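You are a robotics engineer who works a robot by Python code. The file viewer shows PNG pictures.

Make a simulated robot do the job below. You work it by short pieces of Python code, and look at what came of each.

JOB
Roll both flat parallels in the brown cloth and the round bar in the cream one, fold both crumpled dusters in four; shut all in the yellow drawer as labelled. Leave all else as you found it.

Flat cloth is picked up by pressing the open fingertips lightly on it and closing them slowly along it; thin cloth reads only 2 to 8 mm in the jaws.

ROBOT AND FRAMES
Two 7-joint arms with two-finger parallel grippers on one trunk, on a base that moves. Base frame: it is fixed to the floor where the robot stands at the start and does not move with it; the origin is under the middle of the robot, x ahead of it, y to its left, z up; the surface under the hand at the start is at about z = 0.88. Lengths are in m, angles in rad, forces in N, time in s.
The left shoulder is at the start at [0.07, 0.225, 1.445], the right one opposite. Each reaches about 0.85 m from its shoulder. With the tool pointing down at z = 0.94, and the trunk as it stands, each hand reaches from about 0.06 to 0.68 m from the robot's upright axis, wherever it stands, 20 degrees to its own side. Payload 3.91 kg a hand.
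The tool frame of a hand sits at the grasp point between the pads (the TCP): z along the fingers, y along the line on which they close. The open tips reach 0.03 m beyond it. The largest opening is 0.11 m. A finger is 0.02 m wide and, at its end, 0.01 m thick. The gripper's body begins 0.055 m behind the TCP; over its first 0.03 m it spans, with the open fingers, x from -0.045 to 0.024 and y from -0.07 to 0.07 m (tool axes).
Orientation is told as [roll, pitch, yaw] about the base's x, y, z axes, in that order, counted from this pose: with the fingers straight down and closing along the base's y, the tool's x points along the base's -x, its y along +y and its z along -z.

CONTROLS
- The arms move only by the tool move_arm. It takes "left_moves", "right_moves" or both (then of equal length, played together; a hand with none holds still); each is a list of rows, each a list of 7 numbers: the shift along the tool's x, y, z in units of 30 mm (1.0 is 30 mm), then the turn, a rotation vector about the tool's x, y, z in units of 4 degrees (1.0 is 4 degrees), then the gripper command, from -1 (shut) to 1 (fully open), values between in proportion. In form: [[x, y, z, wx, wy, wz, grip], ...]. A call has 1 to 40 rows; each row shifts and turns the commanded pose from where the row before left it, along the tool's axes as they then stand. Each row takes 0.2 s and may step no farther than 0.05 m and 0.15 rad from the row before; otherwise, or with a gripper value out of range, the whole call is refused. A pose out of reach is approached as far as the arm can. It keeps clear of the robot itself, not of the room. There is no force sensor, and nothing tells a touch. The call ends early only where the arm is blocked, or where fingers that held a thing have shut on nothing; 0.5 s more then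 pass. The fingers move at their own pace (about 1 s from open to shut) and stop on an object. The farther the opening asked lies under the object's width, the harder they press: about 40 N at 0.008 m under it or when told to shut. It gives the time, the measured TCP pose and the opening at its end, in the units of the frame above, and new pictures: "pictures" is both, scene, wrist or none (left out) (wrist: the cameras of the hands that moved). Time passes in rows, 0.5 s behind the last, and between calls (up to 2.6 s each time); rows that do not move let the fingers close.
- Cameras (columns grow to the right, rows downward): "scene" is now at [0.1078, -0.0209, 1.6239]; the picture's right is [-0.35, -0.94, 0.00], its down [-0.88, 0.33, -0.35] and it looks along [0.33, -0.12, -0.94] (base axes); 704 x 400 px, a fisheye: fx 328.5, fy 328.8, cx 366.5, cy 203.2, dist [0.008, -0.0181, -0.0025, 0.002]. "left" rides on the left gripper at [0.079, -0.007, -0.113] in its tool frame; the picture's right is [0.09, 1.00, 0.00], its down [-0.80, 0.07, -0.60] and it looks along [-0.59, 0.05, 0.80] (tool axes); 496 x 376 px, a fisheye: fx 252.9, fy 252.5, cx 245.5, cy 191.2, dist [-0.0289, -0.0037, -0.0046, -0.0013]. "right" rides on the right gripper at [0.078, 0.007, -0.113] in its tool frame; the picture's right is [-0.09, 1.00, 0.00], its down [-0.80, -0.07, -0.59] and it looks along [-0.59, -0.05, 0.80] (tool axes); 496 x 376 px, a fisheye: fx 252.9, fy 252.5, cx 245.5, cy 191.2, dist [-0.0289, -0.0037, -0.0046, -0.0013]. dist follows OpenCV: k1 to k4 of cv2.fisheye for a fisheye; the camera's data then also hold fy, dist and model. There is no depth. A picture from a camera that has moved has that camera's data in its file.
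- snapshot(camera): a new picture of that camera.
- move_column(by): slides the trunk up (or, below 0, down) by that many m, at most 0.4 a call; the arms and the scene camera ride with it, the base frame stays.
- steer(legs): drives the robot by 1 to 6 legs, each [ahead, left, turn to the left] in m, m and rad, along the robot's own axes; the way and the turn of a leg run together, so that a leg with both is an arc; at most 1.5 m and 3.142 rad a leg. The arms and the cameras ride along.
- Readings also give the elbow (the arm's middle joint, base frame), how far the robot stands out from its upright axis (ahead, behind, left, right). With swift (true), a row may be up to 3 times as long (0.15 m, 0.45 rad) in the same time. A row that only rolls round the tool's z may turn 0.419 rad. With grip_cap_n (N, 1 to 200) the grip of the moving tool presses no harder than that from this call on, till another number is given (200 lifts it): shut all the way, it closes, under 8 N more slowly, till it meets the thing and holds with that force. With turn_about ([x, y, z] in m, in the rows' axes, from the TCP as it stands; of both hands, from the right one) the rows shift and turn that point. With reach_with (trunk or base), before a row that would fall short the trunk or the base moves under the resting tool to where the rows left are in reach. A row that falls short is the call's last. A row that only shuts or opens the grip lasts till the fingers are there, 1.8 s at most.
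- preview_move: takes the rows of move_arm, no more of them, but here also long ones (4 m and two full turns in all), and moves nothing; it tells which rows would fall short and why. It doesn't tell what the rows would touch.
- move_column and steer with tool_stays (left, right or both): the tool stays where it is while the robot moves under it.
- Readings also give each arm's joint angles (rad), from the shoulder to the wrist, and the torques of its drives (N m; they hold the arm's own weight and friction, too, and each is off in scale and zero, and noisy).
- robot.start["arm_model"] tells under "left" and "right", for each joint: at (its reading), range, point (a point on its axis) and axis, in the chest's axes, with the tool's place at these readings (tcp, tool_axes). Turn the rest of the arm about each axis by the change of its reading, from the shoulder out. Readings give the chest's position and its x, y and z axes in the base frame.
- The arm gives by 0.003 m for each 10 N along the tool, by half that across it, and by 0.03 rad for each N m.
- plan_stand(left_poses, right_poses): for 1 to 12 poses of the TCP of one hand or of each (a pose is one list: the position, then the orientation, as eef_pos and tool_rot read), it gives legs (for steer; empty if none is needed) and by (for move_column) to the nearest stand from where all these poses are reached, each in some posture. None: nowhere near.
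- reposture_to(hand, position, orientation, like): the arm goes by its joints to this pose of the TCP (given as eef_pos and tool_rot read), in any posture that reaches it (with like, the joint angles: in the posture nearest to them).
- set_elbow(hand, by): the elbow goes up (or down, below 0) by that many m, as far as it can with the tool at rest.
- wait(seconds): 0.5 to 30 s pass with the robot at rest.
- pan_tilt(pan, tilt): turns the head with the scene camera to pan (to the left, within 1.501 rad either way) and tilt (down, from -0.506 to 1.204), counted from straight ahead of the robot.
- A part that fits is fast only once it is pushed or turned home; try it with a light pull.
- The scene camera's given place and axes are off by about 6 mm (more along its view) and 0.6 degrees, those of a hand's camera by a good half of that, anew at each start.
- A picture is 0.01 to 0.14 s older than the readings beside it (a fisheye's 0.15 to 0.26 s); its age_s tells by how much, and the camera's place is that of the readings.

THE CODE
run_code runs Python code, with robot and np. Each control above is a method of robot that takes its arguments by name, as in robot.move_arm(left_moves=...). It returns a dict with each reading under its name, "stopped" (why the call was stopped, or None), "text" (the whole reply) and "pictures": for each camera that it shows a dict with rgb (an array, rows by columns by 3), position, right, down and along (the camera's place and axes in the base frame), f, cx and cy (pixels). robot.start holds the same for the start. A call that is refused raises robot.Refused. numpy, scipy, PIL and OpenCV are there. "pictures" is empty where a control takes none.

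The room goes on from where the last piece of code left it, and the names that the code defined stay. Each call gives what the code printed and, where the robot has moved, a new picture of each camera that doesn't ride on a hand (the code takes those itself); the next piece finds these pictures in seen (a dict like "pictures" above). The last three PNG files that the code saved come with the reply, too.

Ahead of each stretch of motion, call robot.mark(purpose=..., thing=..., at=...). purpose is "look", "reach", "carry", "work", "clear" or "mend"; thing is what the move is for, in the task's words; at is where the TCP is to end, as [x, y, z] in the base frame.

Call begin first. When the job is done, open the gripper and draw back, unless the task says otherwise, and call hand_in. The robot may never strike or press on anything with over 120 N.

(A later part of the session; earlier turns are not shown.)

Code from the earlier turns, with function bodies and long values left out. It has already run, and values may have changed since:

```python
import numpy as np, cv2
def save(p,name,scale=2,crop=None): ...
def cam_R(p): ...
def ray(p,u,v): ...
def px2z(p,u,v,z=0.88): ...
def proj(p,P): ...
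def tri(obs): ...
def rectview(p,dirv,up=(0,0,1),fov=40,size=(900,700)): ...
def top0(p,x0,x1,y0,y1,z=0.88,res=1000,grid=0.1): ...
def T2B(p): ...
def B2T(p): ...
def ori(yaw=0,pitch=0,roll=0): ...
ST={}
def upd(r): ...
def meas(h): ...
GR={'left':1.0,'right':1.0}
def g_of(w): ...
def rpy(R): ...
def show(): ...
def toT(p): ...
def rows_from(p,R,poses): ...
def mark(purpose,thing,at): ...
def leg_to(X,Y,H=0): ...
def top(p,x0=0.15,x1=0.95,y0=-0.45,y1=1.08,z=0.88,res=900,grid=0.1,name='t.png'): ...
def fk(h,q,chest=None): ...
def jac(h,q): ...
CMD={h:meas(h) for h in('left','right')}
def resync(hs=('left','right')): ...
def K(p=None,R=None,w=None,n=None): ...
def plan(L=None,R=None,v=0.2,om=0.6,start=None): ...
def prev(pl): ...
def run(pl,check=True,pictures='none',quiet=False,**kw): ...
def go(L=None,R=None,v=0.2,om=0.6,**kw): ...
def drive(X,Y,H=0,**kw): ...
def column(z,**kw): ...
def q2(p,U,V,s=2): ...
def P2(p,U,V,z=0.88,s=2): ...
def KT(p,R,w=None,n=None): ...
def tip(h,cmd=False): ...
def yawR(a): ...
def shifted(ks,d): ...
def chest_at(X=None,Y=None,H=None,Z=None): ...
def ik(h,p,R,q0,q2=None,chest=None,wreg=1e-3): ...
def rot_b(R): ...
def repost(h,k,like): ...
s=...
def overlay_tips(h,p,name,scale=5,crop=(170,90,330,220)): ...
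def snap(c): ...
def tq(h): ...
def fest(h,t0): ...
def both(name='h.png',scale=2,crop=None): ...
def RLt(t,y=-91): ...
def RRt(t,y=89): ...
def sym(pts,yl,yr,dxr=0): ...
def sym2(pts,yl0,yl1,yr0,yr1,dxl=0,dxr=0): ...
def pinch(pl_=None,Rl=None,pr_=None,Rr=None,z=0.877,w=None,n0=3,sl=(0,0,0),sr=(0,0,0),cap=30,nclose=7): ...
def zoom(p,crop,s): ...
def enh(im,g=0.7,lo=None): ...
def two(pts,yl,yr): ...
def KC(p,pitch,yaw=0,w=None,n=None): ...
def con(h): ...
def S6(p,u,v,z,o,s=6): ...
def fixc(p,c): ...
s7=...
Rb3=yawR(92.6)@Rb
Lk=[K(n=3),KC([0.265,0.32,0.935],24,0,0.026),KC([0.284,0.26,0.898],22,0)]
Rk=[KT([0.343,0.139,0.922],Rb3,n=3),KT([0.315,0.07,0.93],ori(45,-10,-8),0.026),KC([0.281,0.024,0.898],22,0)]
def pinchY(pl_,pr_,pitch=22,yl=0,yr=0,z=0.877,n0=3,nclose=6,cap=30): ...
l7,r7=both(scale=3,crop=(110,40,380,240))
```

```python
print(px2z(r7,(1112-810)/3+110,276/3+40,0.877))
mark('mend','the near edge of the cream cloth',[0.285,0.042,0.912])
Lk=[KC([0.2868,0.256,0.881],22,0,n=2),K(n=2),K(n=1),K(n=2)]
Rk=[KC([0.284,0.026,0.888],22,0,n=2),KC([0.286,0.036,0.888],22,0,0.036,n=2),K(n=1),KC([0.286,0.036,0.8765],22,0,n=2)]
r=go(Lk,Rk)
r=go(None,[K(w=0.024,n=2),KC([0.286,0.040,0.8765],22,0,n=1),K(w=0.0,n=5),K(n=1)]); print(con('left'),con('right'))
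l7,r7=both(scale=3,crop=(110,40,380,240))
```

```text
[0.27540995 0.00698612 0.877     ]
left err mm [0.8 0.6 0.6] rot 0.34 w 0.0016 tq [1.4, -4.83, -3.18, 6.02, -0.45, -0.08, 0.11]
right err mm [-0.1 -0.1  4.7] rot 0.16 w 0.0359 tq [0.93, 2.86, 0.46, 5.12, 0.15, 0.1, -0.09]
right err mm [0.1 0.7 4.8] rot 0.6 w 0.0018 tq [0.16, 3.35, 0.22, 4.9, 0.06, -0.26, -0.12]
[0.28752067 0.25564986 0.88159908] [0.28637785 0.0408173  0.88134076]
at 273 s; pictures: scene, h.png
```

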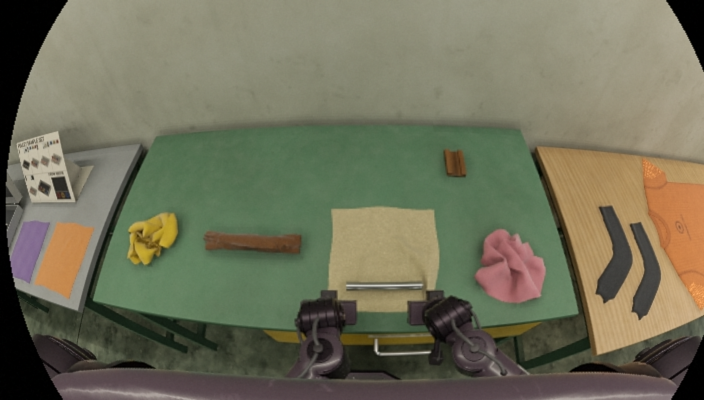

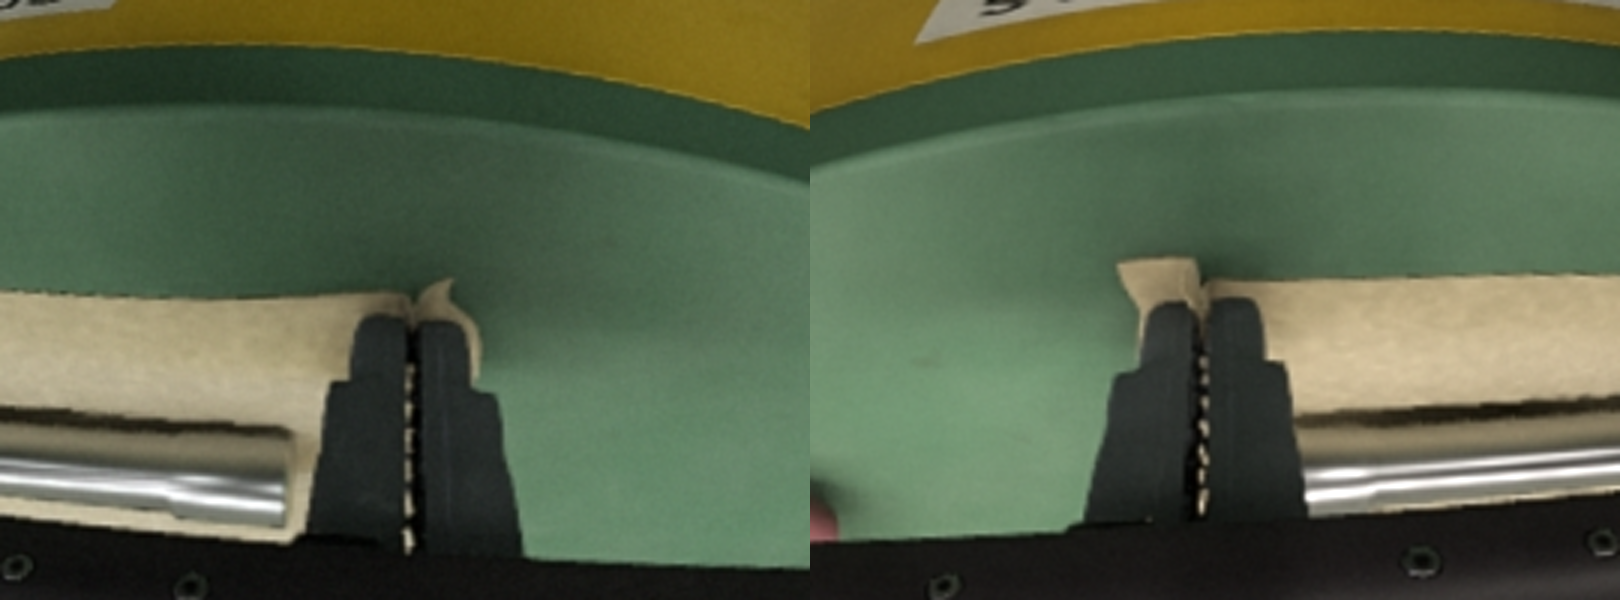

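```python
mark('work','the edge of the cream cloth over the bar',[0.385,0.041,0.92])
xc,zc=0.3425,0.8935
pts=[(-0.046,0.015,22,2),(-0.018,0.034,20,3),(0.012,0.028,16,3),(0.042,0.014,12,5)]
Lk=[KC([xc+a,0.255,zc+b],p,0,n=n) for a,b,p,n in pts]; Rk=[KC([xc+a,0.041,zc+b],p,0,n=n) for a,b,p,n in pts]
r=go(Lk,Rk); show(); l7,r7=both(); s7=snap('scene'); save(s7,'a.png',6,(290,230,490,330))
```

```text
left err mm [ 1.1  1.1 -1.1] rot 0.25 w 0.0016 tq [7.8, -5.0, -0.9, 7.86, 0.02, 0.4, 0.02]
right err mm [ 0.   0.4 -0. ] rot 0.29 w 0.0018 tq [5.57, -0.42, 1.71, 10.73, 0.25, 0.11, -0.14]
left [0.3882 0.2561 0.9376] rpy [ -0.1 -11.9   0.2] w 0.0016 q [-0.035, -0.089, -0.506, 1.573, 0.843, -1.311, -0.342] elb [0.03 0.37 1.15]
right [0.3871 0.0414 0.9387] rpy [  0.1 -12.1   0.2] w 0.0018 q [-0.117, 0.124, -0.295, 1.721, -0.099, -1.368, 0.412] elb [ 0.   -0.07  1.14]
t 276.9 robot [-0.049  0.18 ] 0.001 chest z 1.4439 stopped None
at 277 s; pictures: scene, h.png, a.png
```

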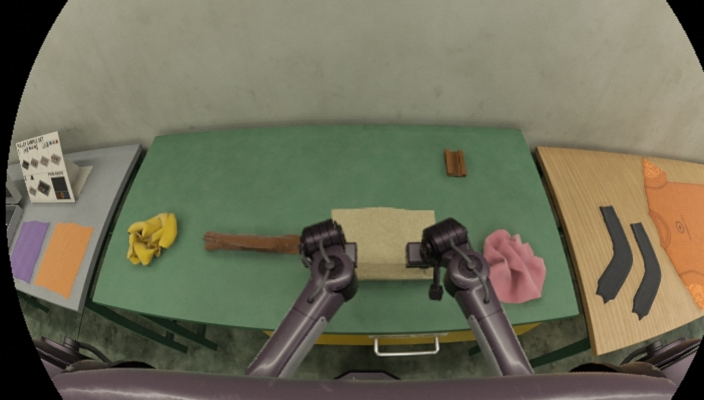

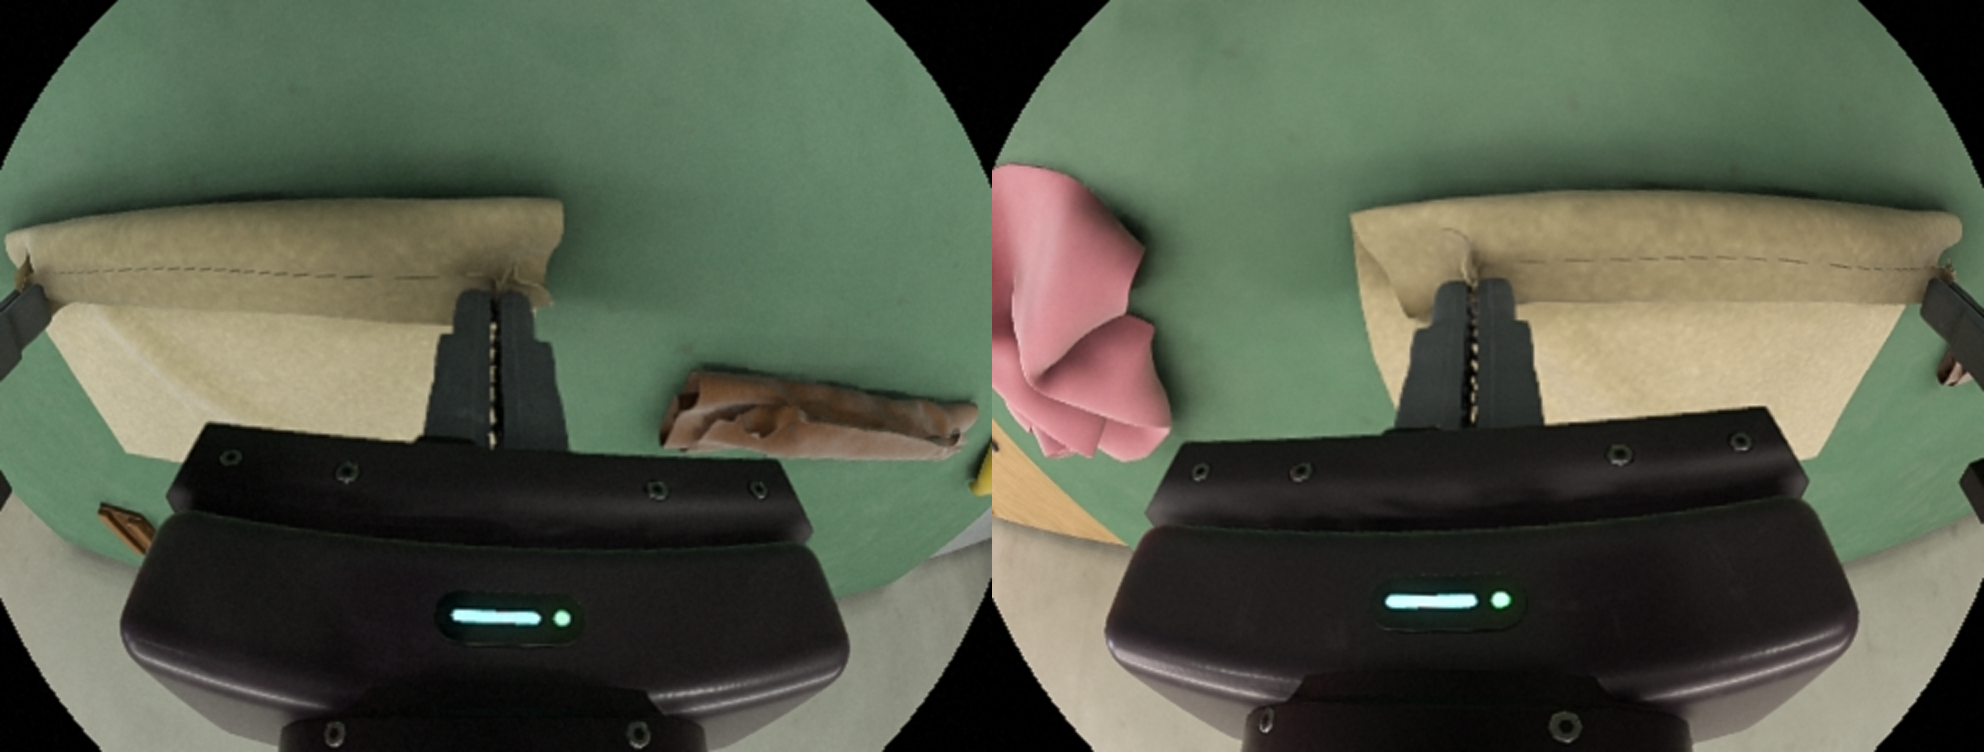

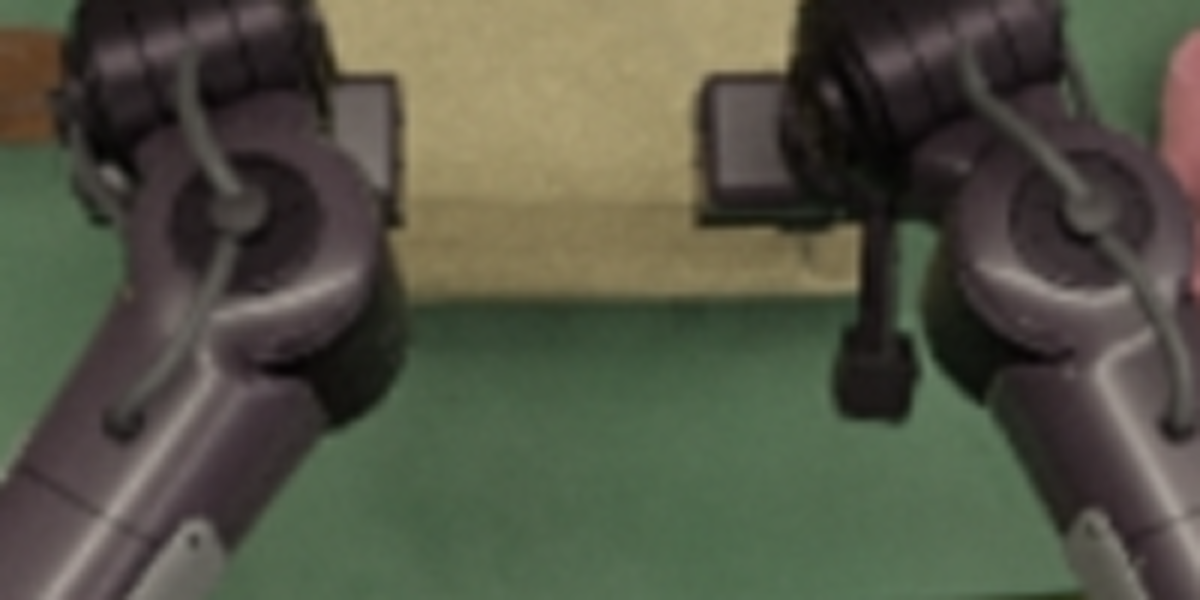

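```python
def barx(p,U,V,r=0.0135,zc=0.889,side=-1):
    d=ray(*q2(p,U,V)); o=np.array(p['position']); d2=np.array([d[0],d[2]]); d2/=np.linalg.norm(d2)
    t=(zc-o[2])/d[2]; P=o+d*t
    return np.round([P[0]-side*r/abs(d2[1]),P[1]],4)
print([barx(l7,u,v) for u,v in[(400,197),(250,200),(120,212)]],[barx(r7,u,v) for u,v in[(560,191),(700,191),(850,200)]])
print('hem edge',P2(l7,300,272,0.904),'fold',P2(l7,300,317,0.902),P2(r7,700,302,0.902))
```

```text
[array([0.3764, 0.2239]), array([0.3775, 0.1715]), array([0.378 , 0.1102])] [array([0.3779, 0.0692]), array([0.3783, 0.1173]), array([0.377 , 0.1855])]
hem edge [0.3816 0.1926 0.904 ] fold [0.403  0.1884 0.902 ] [0.4016 0.1197 0.902 ]
at 277 s; pictures: none, as the robot has not moved
```

```python
Lk=[KC([0.394,0.255,0.897],8,0,n=2),K(w=0.02,n=1),KC([0.40,0.26,0.925],10,0,n=2),KC([0.37,0.36,0.96],22,0,0.03,n=5),K(n=2)]
Rk=[KC([0.394,0.041,0.897],8,0,n=2),K(w=0.02,n=1),KC([0.40,0.04,0.925],10,0,n=2),KT([0.37,0.138,0.93],ori(0,-3),0.11,n=5),KT([0.365,0.1425,0.92],ori(0,0),n=2)]
r=go(Lk,Rk); show(); l7,r7=both(); s7=snap('scene')
```

```text
left err mm [ 0.1  1.  -0.6] rot 0.54 w 0.0304 tq [4.83, -2.3, -1.99, 8.14, -0.21, 0.33, 0.08]
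right err mm [-1.4  1.3  0.3] rot 0.25 w 0.11 tq [6.9, -4.31, -0.19, 10.32, 0.06, 0.02, -0.12]
left [0.3672 0.361  0.9906] rpy [ -0.  -21.7   0.5] w 0.0304 q [-0.307, -0.061, -0.241, 1.977, 0.672, -1.243, -0.489] elb [-0.05  0.38  1.15]
right [0.3636 0.1438 0.9503] rpy [-0.2 -0.2  0.1] w 0.11 q [0.024, -0.009, -0.497, 1.592, -0.035, -1.613, 0.529] elb [ 0.04 -0.03  1.14]
t 285.0 robot [-0.049  0.18 ] 0.001 chest z 1.4439 stopped None
at 285 s; pictures: scene, h.png
```

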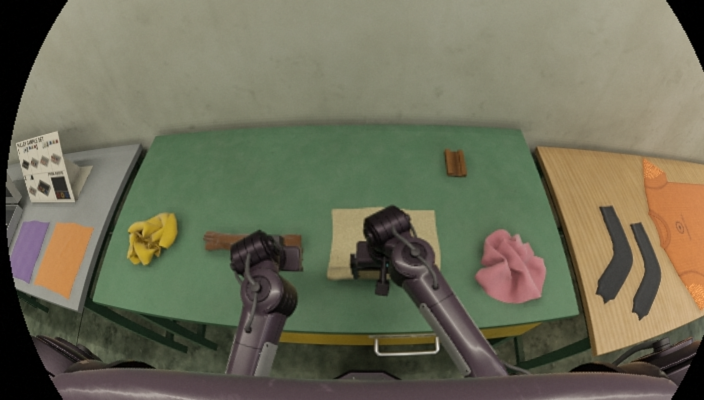

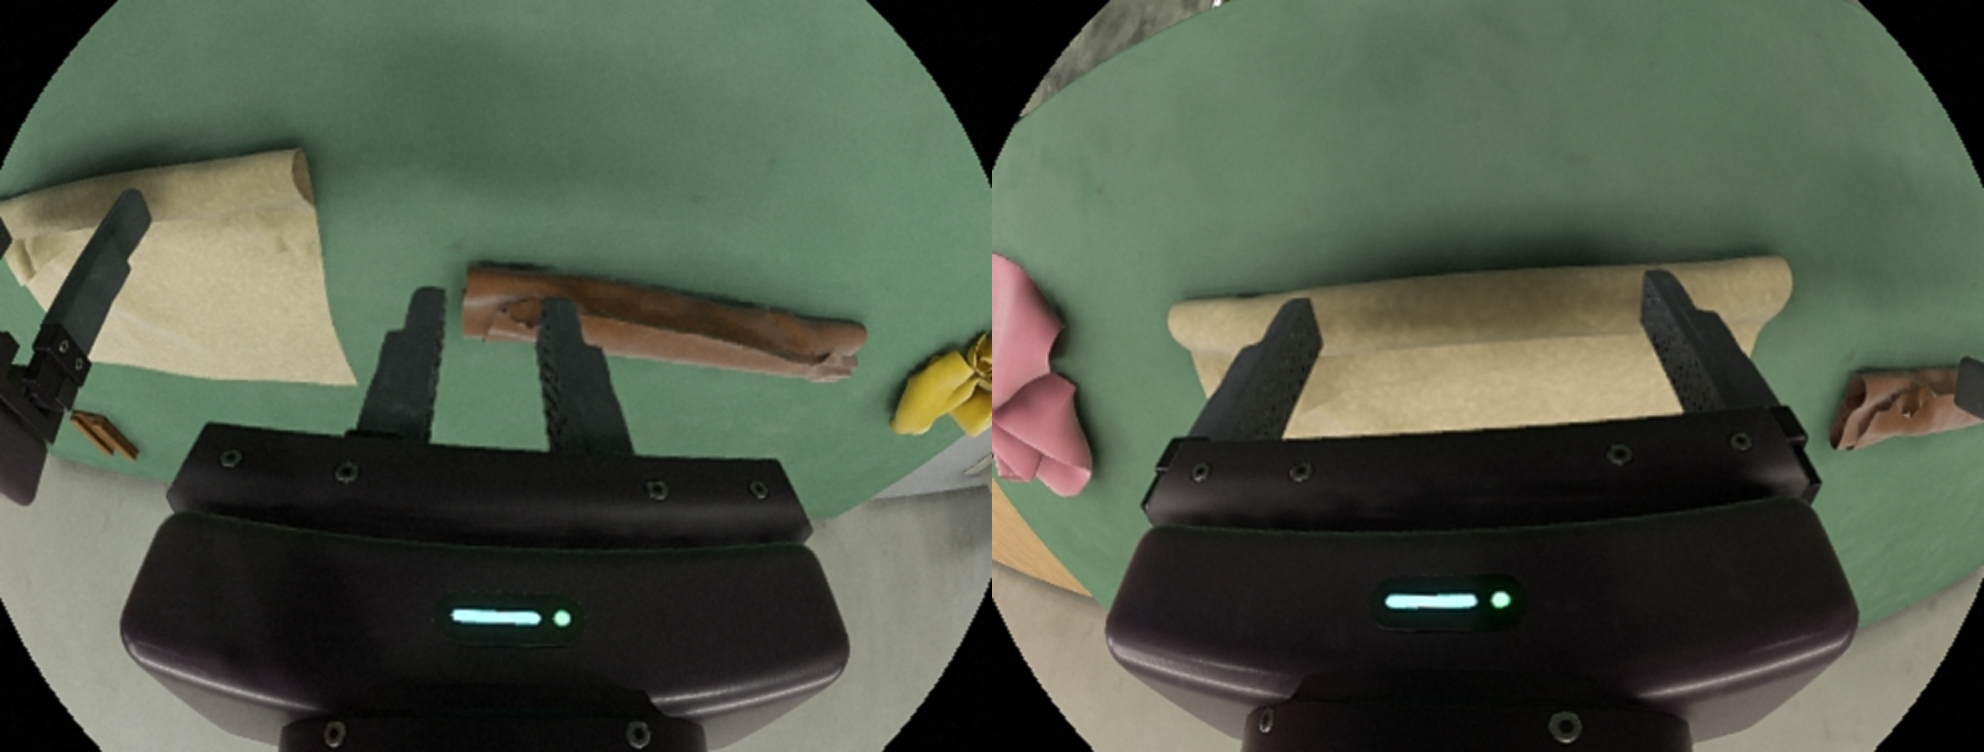

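```python
import time, datetime, inspect
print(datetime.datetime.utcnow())
show()
l,r=both('c1')
s=snap('scene'); save(s,'s_c1',2)
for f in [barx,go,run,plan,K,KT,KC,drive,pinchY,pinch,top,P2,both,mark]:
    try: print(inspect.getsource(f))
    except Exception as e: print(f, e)
```

```text
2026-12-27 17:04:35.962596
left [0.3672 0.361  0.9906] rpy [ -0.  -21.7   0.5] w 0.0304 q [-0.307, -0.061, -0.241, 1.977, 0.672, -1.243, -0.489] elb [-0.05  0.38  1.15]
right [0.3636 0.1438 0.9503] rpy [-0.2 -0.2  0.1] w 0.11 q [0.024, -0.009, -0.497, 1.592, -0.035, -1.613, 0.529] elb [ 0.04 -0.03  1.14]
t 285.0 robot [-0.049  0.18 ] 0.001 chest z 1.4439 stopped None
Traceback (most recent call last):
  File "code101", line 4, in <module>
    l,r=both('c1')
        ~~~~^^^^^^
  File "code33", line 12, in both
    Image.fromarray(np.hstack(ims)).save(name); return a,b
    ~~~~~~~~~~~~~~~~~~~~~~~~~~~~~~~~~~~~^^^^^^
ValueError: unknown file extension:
at 285 s; pictures: none, as the robot has not moved
```

```python
l,r=both('c1.png')
s=snap('scene'); save(s,'s_c1.png',2)
```

```text
at 285 s; pictures: c1.png, s_c1.png
```

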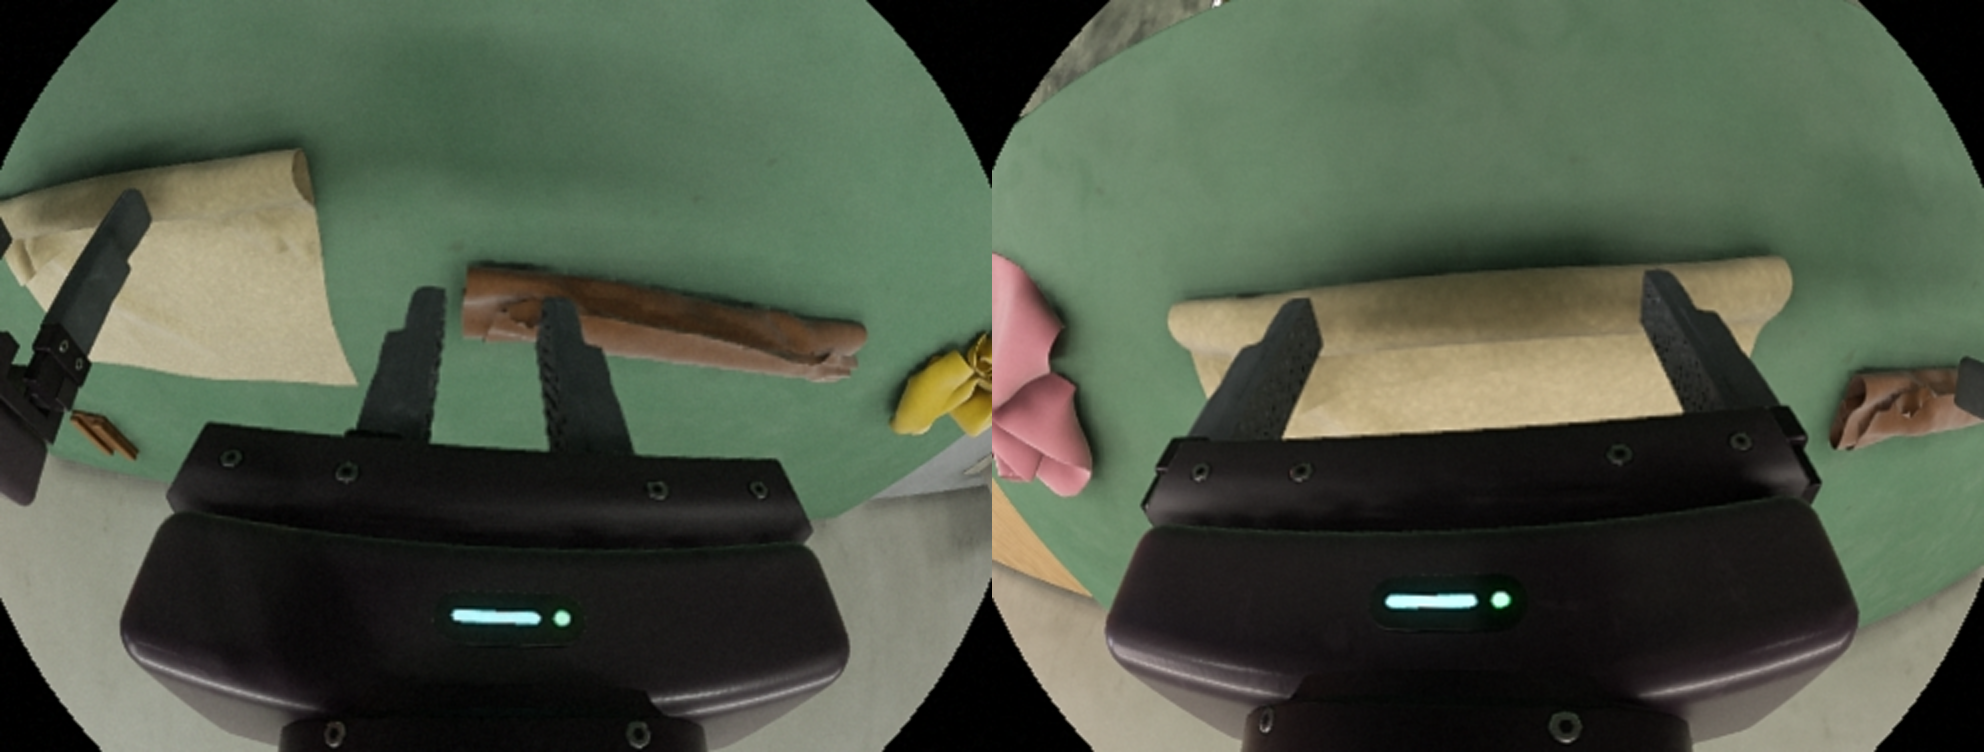

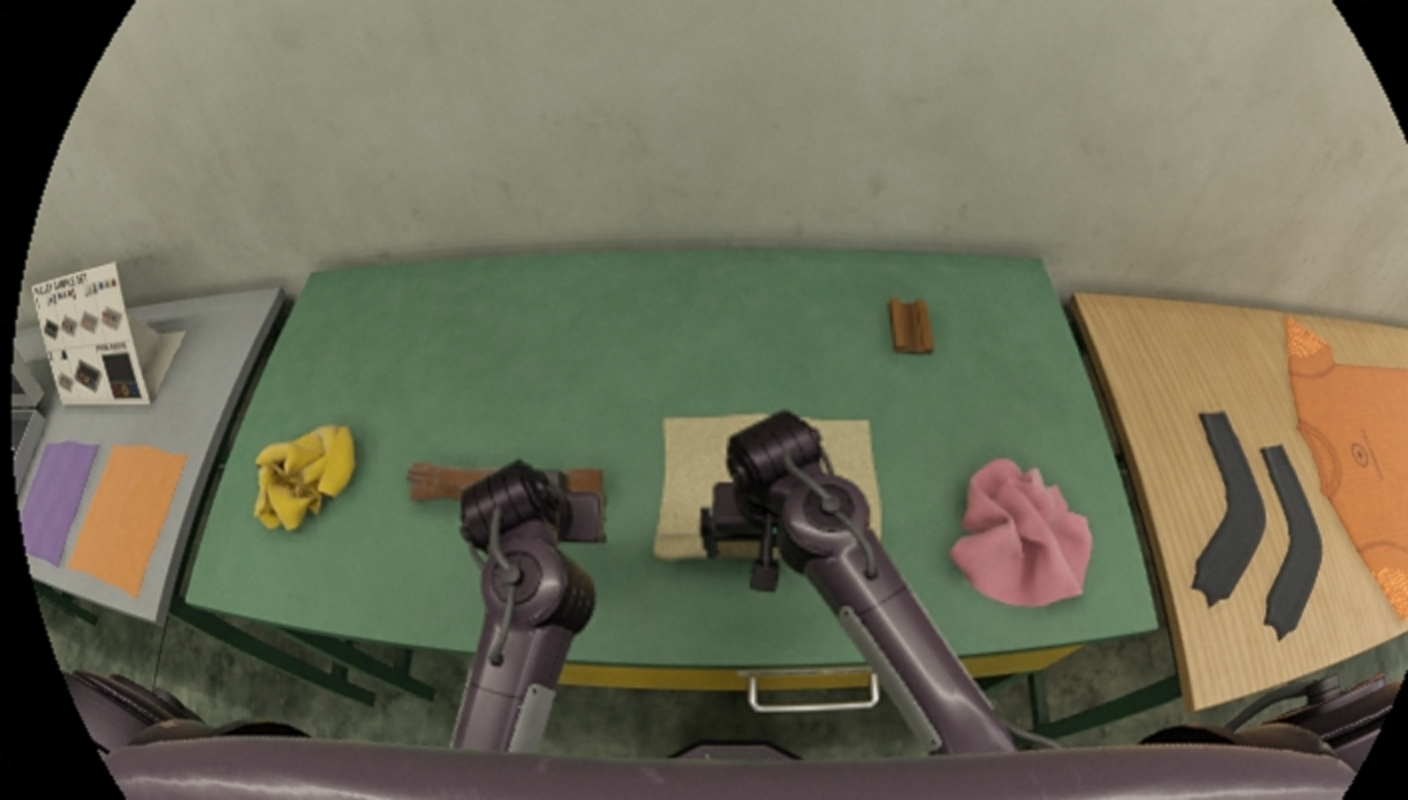

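```python
save(r,'r_c1.png',2)
for U,V in[(350,283),(500,268),(620,262),(750,258)]: print(barx(r,U,V))
for U,V in[(360,356),(500,346),(640,335)]: print(P2(r,U,V,0.879),P2(r,U,V,0.885))
print(tip('right'))
save(l,'l_c1.png',5,(0,50,200,210))
```

```text
[0.3786 0.0919]
[0.3784 0.1503]
[0.3787 0.1962]
[0.3778 0.2529]
[0.4047 0.0847 0.879 ] [0.4008 0.0869 0.885 ]
[0.4051 0.1475 0.879 ] [0.4012 0.1477 0.885 ]
[0.4042 0.2098 0.879 ] [0.4003 0.2079 0.885 ]
[0.36368111 0.14367511 0.92030027]
at 285 s; pictures: r_c1.png, l_c1.png
```

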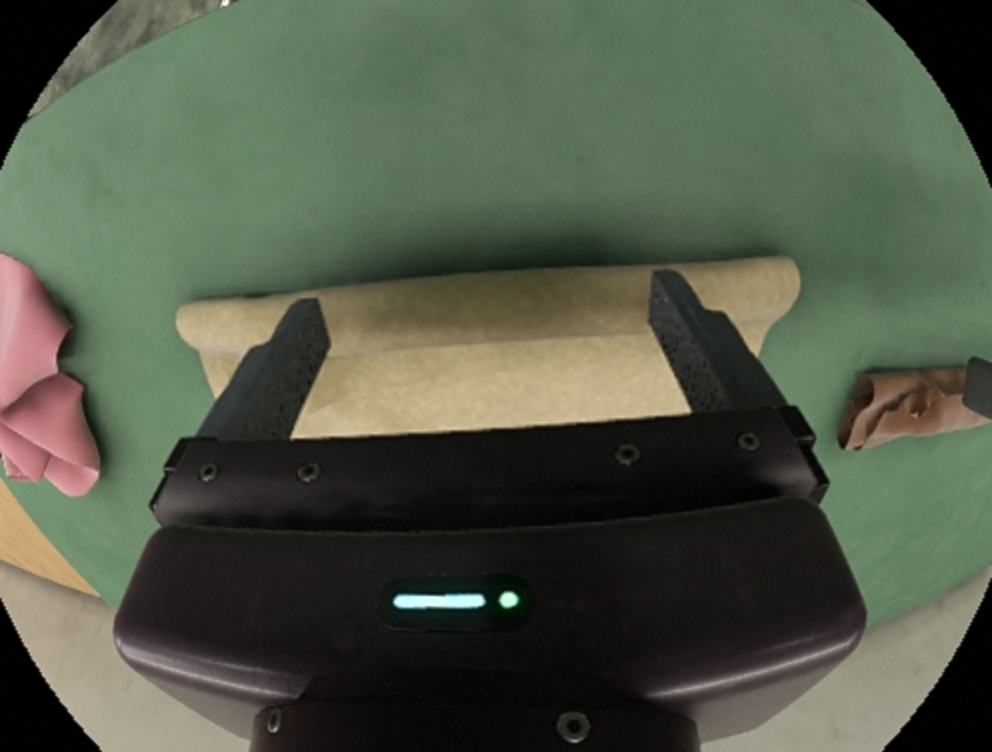

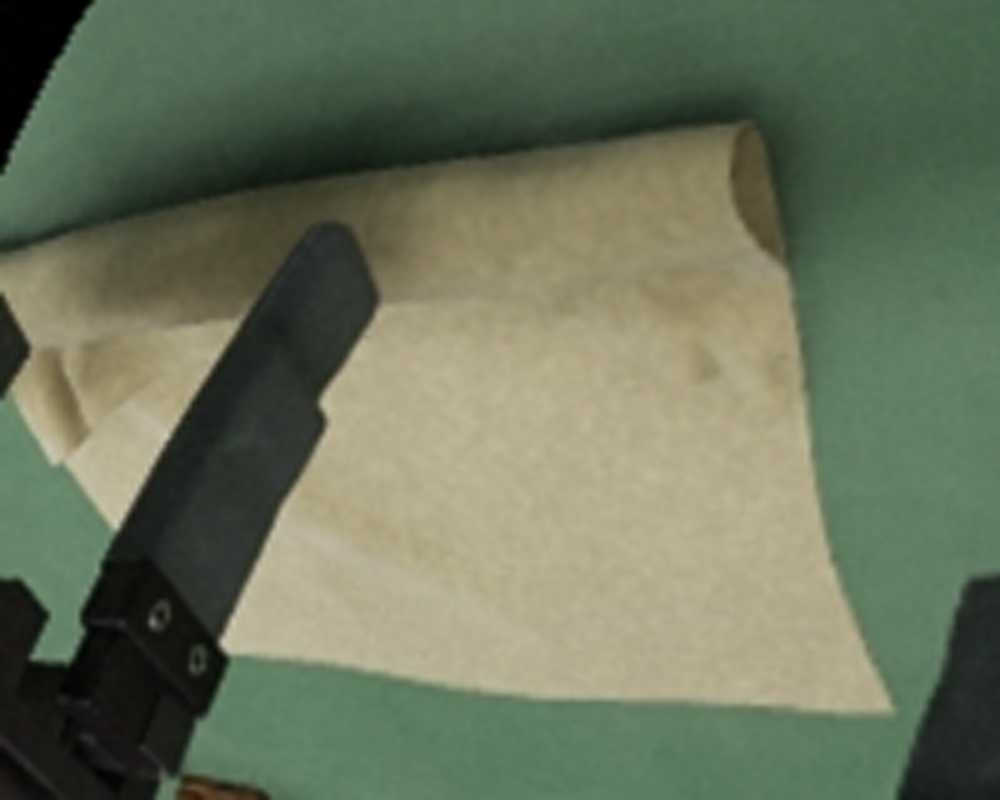

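```python
RV=ori(0,0,0)
def stroke_path(xc,y,ztop,r=0.0135,f0=25,f1=25,hw=0.009,press=0.0025,step=0.009):
    f0=np.radians(f0);f1=np.radians(f1); P=[]
    for f in np.linspace(-f0,0,6): P.append([xc+r*(f+f0)+r*np.sin(f)-hw,y,ztop-press-r*(1-np.cos(f))])
    x1=xc+r*f0+2*hw
    for f in np.linspace(0,f1,6): P.append([x1+r*f+r*np.sin(f)+hw,y,ztop-press-r*(1-np.cos(f))])
    P=np.array(P); n=int(np.ceil((P[-1,0]-P[0,0])/step)); xs=np.linspace(P[0,0],P[-1,0],n+1)
    return np.c_[xs,np.full(n+1,y),np.interp(xs,P[:,0],P[:,2])], x1+r*f1
def stroke(xc,y,ztop,back=True,R=RV,**kw):
    P,xe=stroke_path(xc,y,ztop,**kw)
    ks=[KT(P[0],R,n=2),K(n=1)]+[KT(p,R,n=1) for p in P[1:]]+[K(n=1),KT(P[-1]+[0,0,0.014],R,n=2)]
    if back: ks+=[KT([xe-0.0147,y,ztop+0.012],R,n=2)]
    mark('work','roll the round bar in the cream cloth',[xe,y,ztop+0.03])
    go(None,ks); return xe
print(stroke_path(0.3784,0.1425,0.907))
xe=stroke(0.3784,0.1425,0.907); print(xe)
l,r=both('c2.png')
```

```text
(array([[0.36369465, 0.1425    , 0.90323516],
       [0.37215061, 0.1425    , 0.90439717],
       [0.38060656, 0.1425    , 0.9045    ],
       [0.38906251, 0.1425    , 0.9045    ],
       [0.39751846, 0.1425    , 0.9045    ],
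       [0.40597441, 0.1425    , 0.9045    ],
       [0.41443037, 0.1425    , 0.90439717],
       [0.42288632, 0.1425    , 0.90323516]]), np.float64(0.4081809724509618))
right err mm [0.3 1.2 0.4] rot 0.24 w 0.11 tq [8.09, -5.55, -0.16, 10.39, 0.03, -0.04, -0.14]
0.4081809724509618
at 289 s; pictures: scene, c2.png
```

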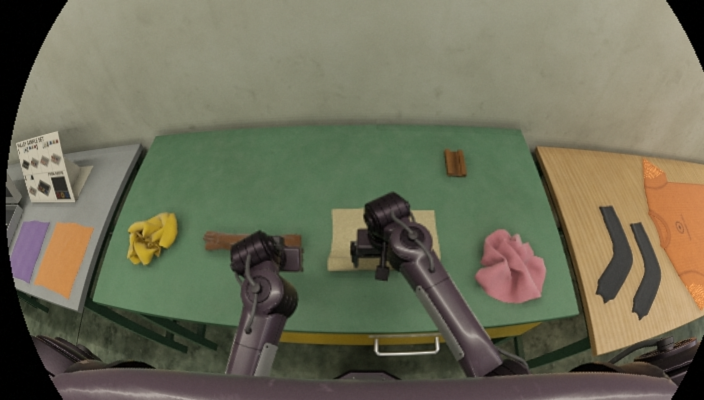

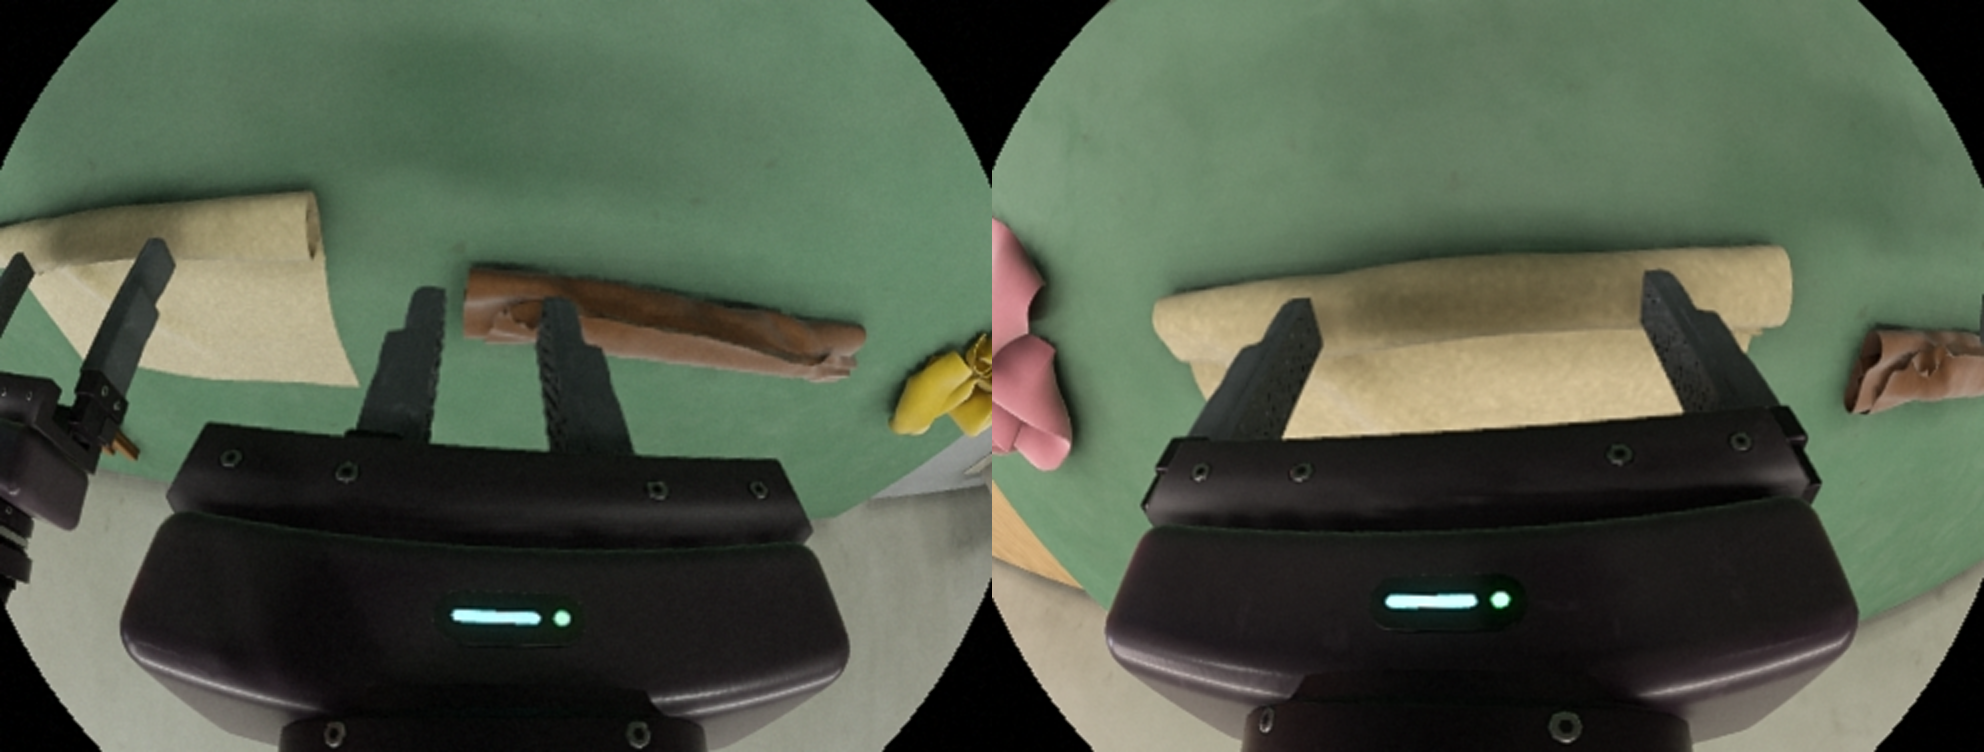

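```python
def sil(p,Us=(370,430,500,560,620),r=0.0135,zc=0.889):
    im=p['rgb'].astype(float); m=im[...,0]-im[...,1]*0.93  # cream has red>=green
    out=[]
    for U in Us:
        u=int(U/2); col=m[60:215,u-1:u+2].mean(1); i=np.argmax(col>2); 
        v=60+i-1+(2-col[i-1])/(col[i]-col[i-1]); V=2*v+0.5
        out.append([U,V,*barx(p,U,V,r,zc)])
    return np.round(np.array(out),4)
print(sil(r,(230,370,430,500,560,620,740)))
save(l,'l_c2.png',5,(0,60,200,210))
for U,V in[(360,352),(500,340),(620,331)]: print(P2(r,U,V,0.879),P2(r,U,V,0.889))
```

```text
[[2.300000e+02 2.854787e+02 4.014000e-01 3.950000e-02]
 [3.700000e+02 2.686747e+02 4.030000e-01 1.016000e-01]
 [4.300000e+02 2.599721e+02 4.021000e-01 1.249000e-01]
 [5.000000e+02 2.550836e+02 4.026000e-01 1.508000e-01]
 [5.600000e+02 2.543973e+02 4.039000e-01 1.730000e-01]
 [6.200000e+02 2.518785e+02 4.040000e-01 1.959000e-01]
 [7.400000e+02 2.465818e+02 4.024000e-01 2.470000e-01]]
[0.4318 0.0858 0.879 ] [0.4255 0.0894 0.889 ]
[0.4314 0.1479 0.879 ] [0.4251 0.1481 0.889 ]
[0.4309 0.2002 0.879 ] [0.4246 0.1976 0.889 ]
at 289 s; pictures: l_c2.png
```

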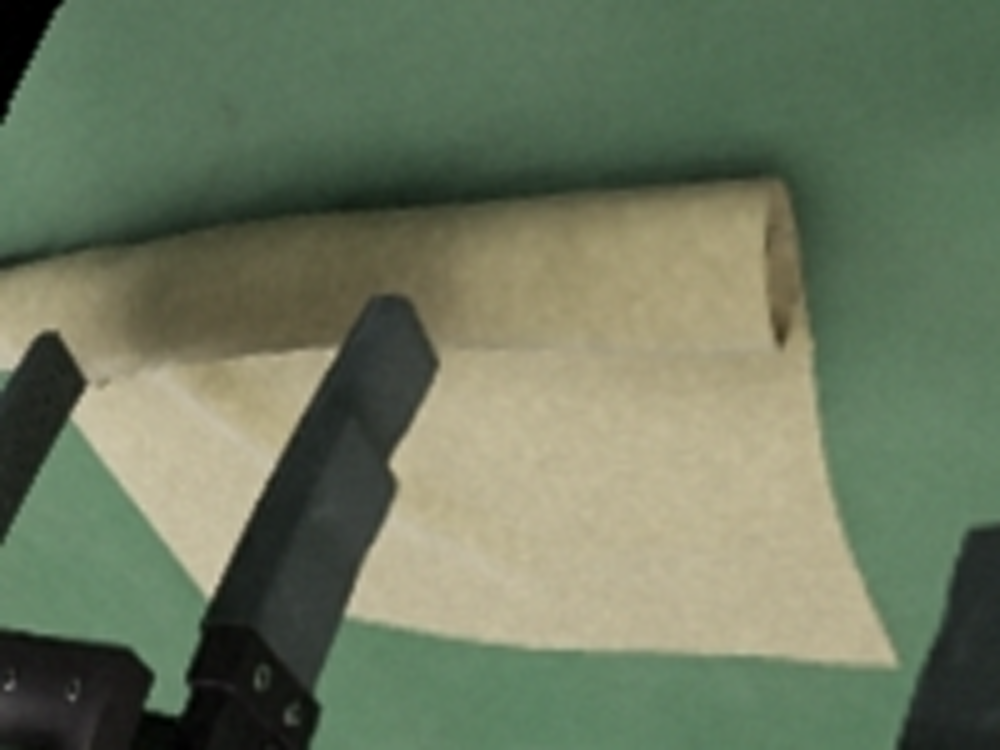

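```python
np.set_printoptions(suppress=True)
xe=stroke(0.405,0.1425,0.9078); print(xe)
r=snap('right'); S=sil(r); print(S)
l,r=both('c3.png')
```

```text
right err mm [ 0.6  1.1 -0.1] rot 0.24 w 0.11 tq [9.1, -5.6, -0.02, 10.56, 0.0, -0.13, -0.13]
0.4347809724509618
[[370.     272.2048   0.4317   0.1009]
 [430.     266.0868   0.4318   0.1242]
 [500.     258.7307   0.4313   0.1504]
 [560.     255.376    0.4315   0.1728]
 [620.     252.4964   0.4315   0.1958]]
at 292 s; pictures: scene, c3.png
```

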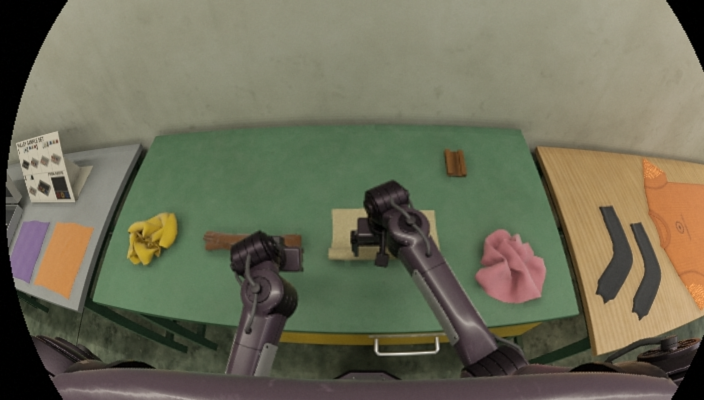

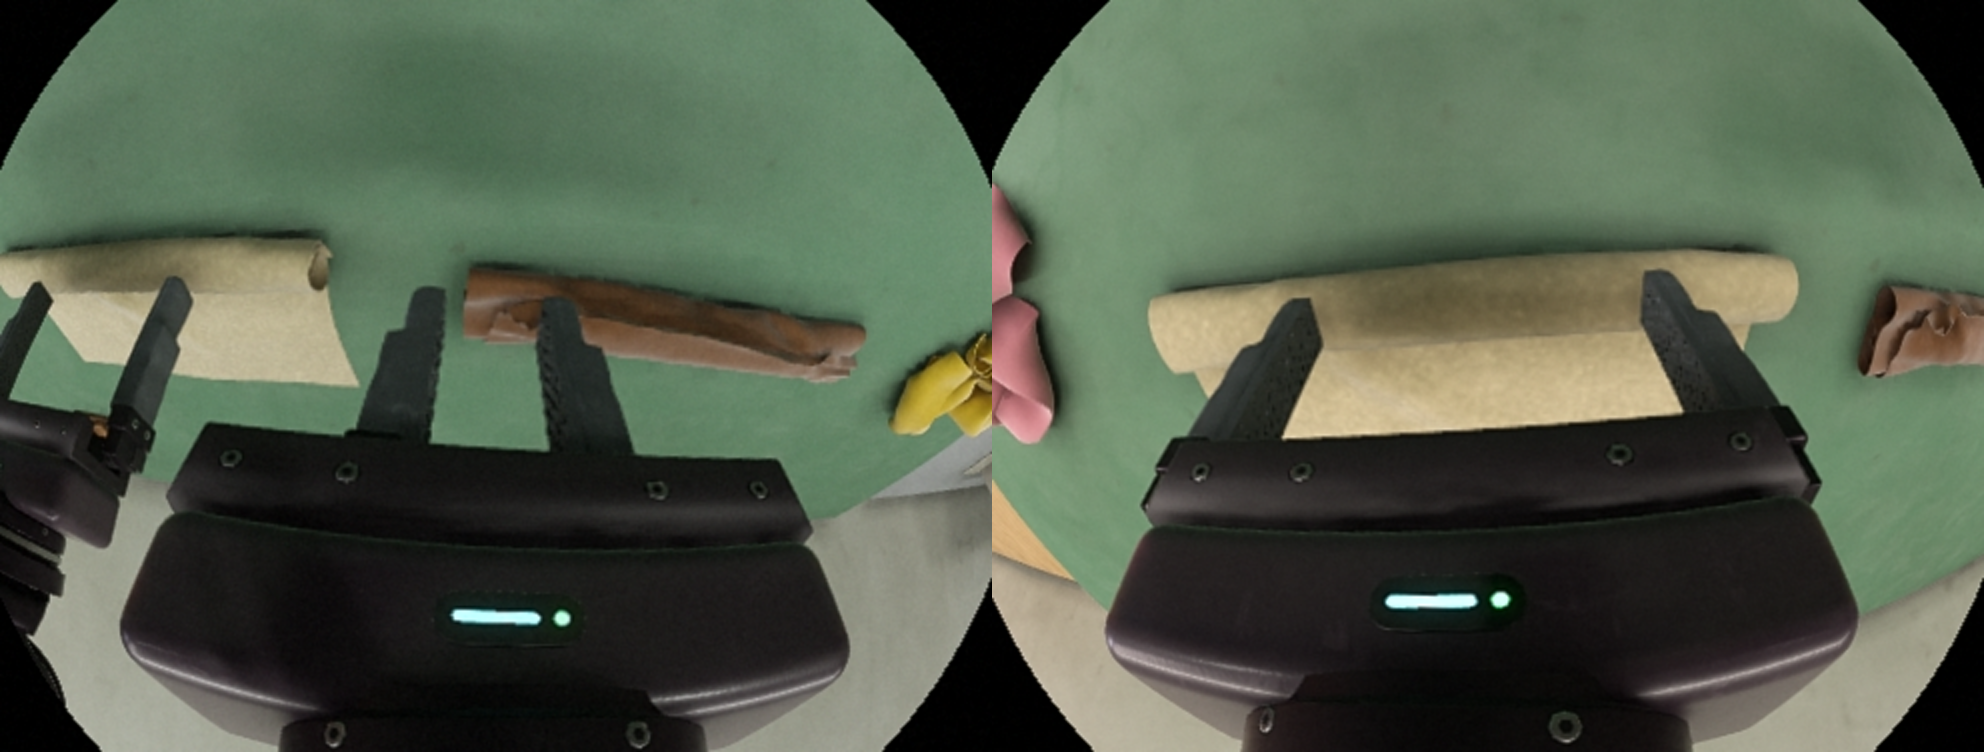

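```python
xc=0.4335
for i in range(2):
    xe=stroke(xc,0.1425,0.9085)
    r=snap('right'); S=sil(r); print(xe,S[:,2])
    xc=S[:,2].mean()+0.002
    if abs(xc-xe)>0.007 or np.ptp(S[:,2])>0.006: break
l,r=both('c4.png'); show()
```

```text
right err mm [ 0.5  1.2 -0.1] rot 0.24 w 0.11 tq [10.34, -5.82, -0.03, 10.75, 0.09, -0.07, -0.1]
0.4632809724509618 [0.463  0.4625 0.4618 0.4618 0.462 ]
right err mm [ 0.8  1.6 -0.1] rot 0.13 w 0.11 tq [11.61, -6.09, 0.06, 10.14, -0.01, -0.05, -0.11]
0.4940009724509618 [0.4626 0.4624 0.4624 0.4626 0.4631]
left [0.3677 0.3612 0.9904] rpy [ -0.  -21.7   0.5] w 0.0304 q [-0.309, -0.061, -0.241, 1.977, 0.672, -1.243, -0.489] elb [-0.05  0.39  1.15]
right [0.4801 0.1441 0.9504] rpy [-0.1  0.   0.1] w 0.11 q [0.372, -0.141, -0.356, 1.138, -0.049, -1.532, 0.428] elb [0.14 0.01 1.18]
t 299.4 robot [-0.049  0.18 ] 0.001 chest z 1.4439 stopped None
at 299 s; pictures: scene, c4.png
```

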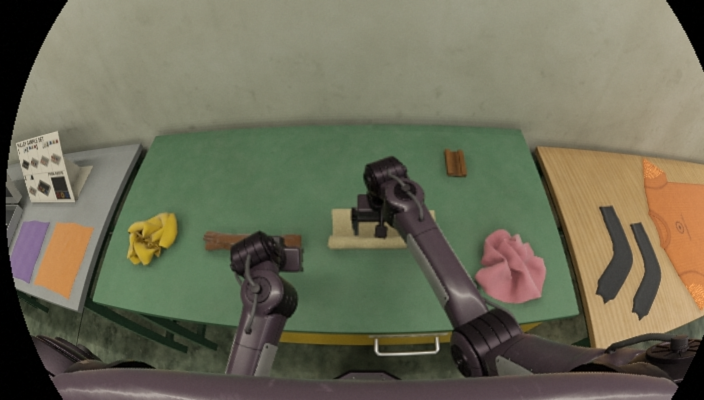

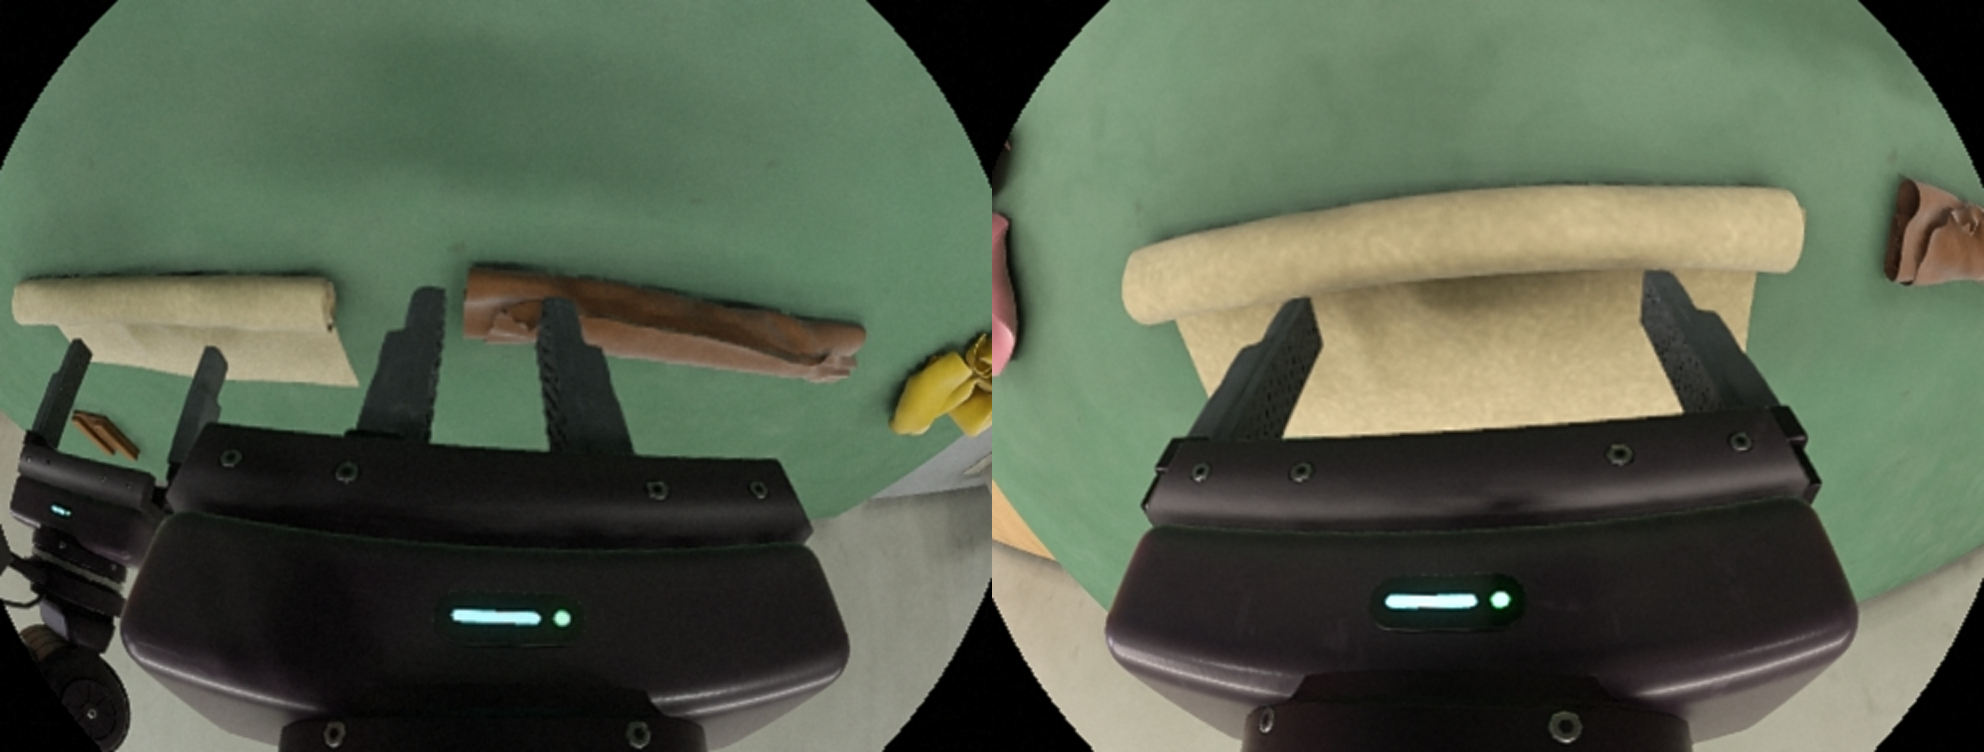

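```python
def circ(p,U,V0,V1,zt=0.876):
    o=np.array(p['position'])[[0,2]]; ds=[]
    for V in(V0,V1):
        d=ray(*q2(p,U,V))[[0,2]]; ds.append(d/np.linalg.norm(d))
    b=ds[0]+ds[1]; b/=np.linalg.norm(b); s=abs(ds[0][0]*b[1]-ds[0][1]*b[0])
    t=(zt-o[1])/(b[1]-s); c=o+b*t
    return np.round([c[0],c[1],t*s],4)
save(r,'r_c4.png',4,(50,70,430,190))
im=r['rgb'].astype(float)
for U in(380,440,500,560,620):
    u=U//2; print(U,np.round(im[128:150,u-1:u+2,0].mean(1)).astype(int))
print(sil(r))
save(l,'l_c4.png',5,(0,110,200,210))
```

```text
380 [189 186 186 185 182 178 174 170 168 160 153 148 143 138 125 114 113 117
 122 125 130 132]
440 [180 175 171 165 165 168 165 161 156 150 142 110  91  89  94  97  97  98
  99 103 107 108]
500 [177 168 165 159 156 153 152 146 129 107  86  87  90  92  94  98 100 103
 103 103 106 109]
560 [163 159 159 158 154 147 142 120  97  99 103 107 107 108 112 115 120 125
 129 130 133 136]
620 [169 156 150 147 144 140 131 129 131 133 134 135 135 135 137 140 143 143
 143 143 145 147]
[[370.     201.7773   0.4625   0.1065]
 [430.     193.559    0.4623   0.1285]
 [500.     187.3327   0.4624   0.1531]
 [560.     184.2003   0.4625   0.1742]
 [620.     184.0716   0.4631   0.196 ]]
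at 299 s; pictures: r_c4.png, l_c4.png
```

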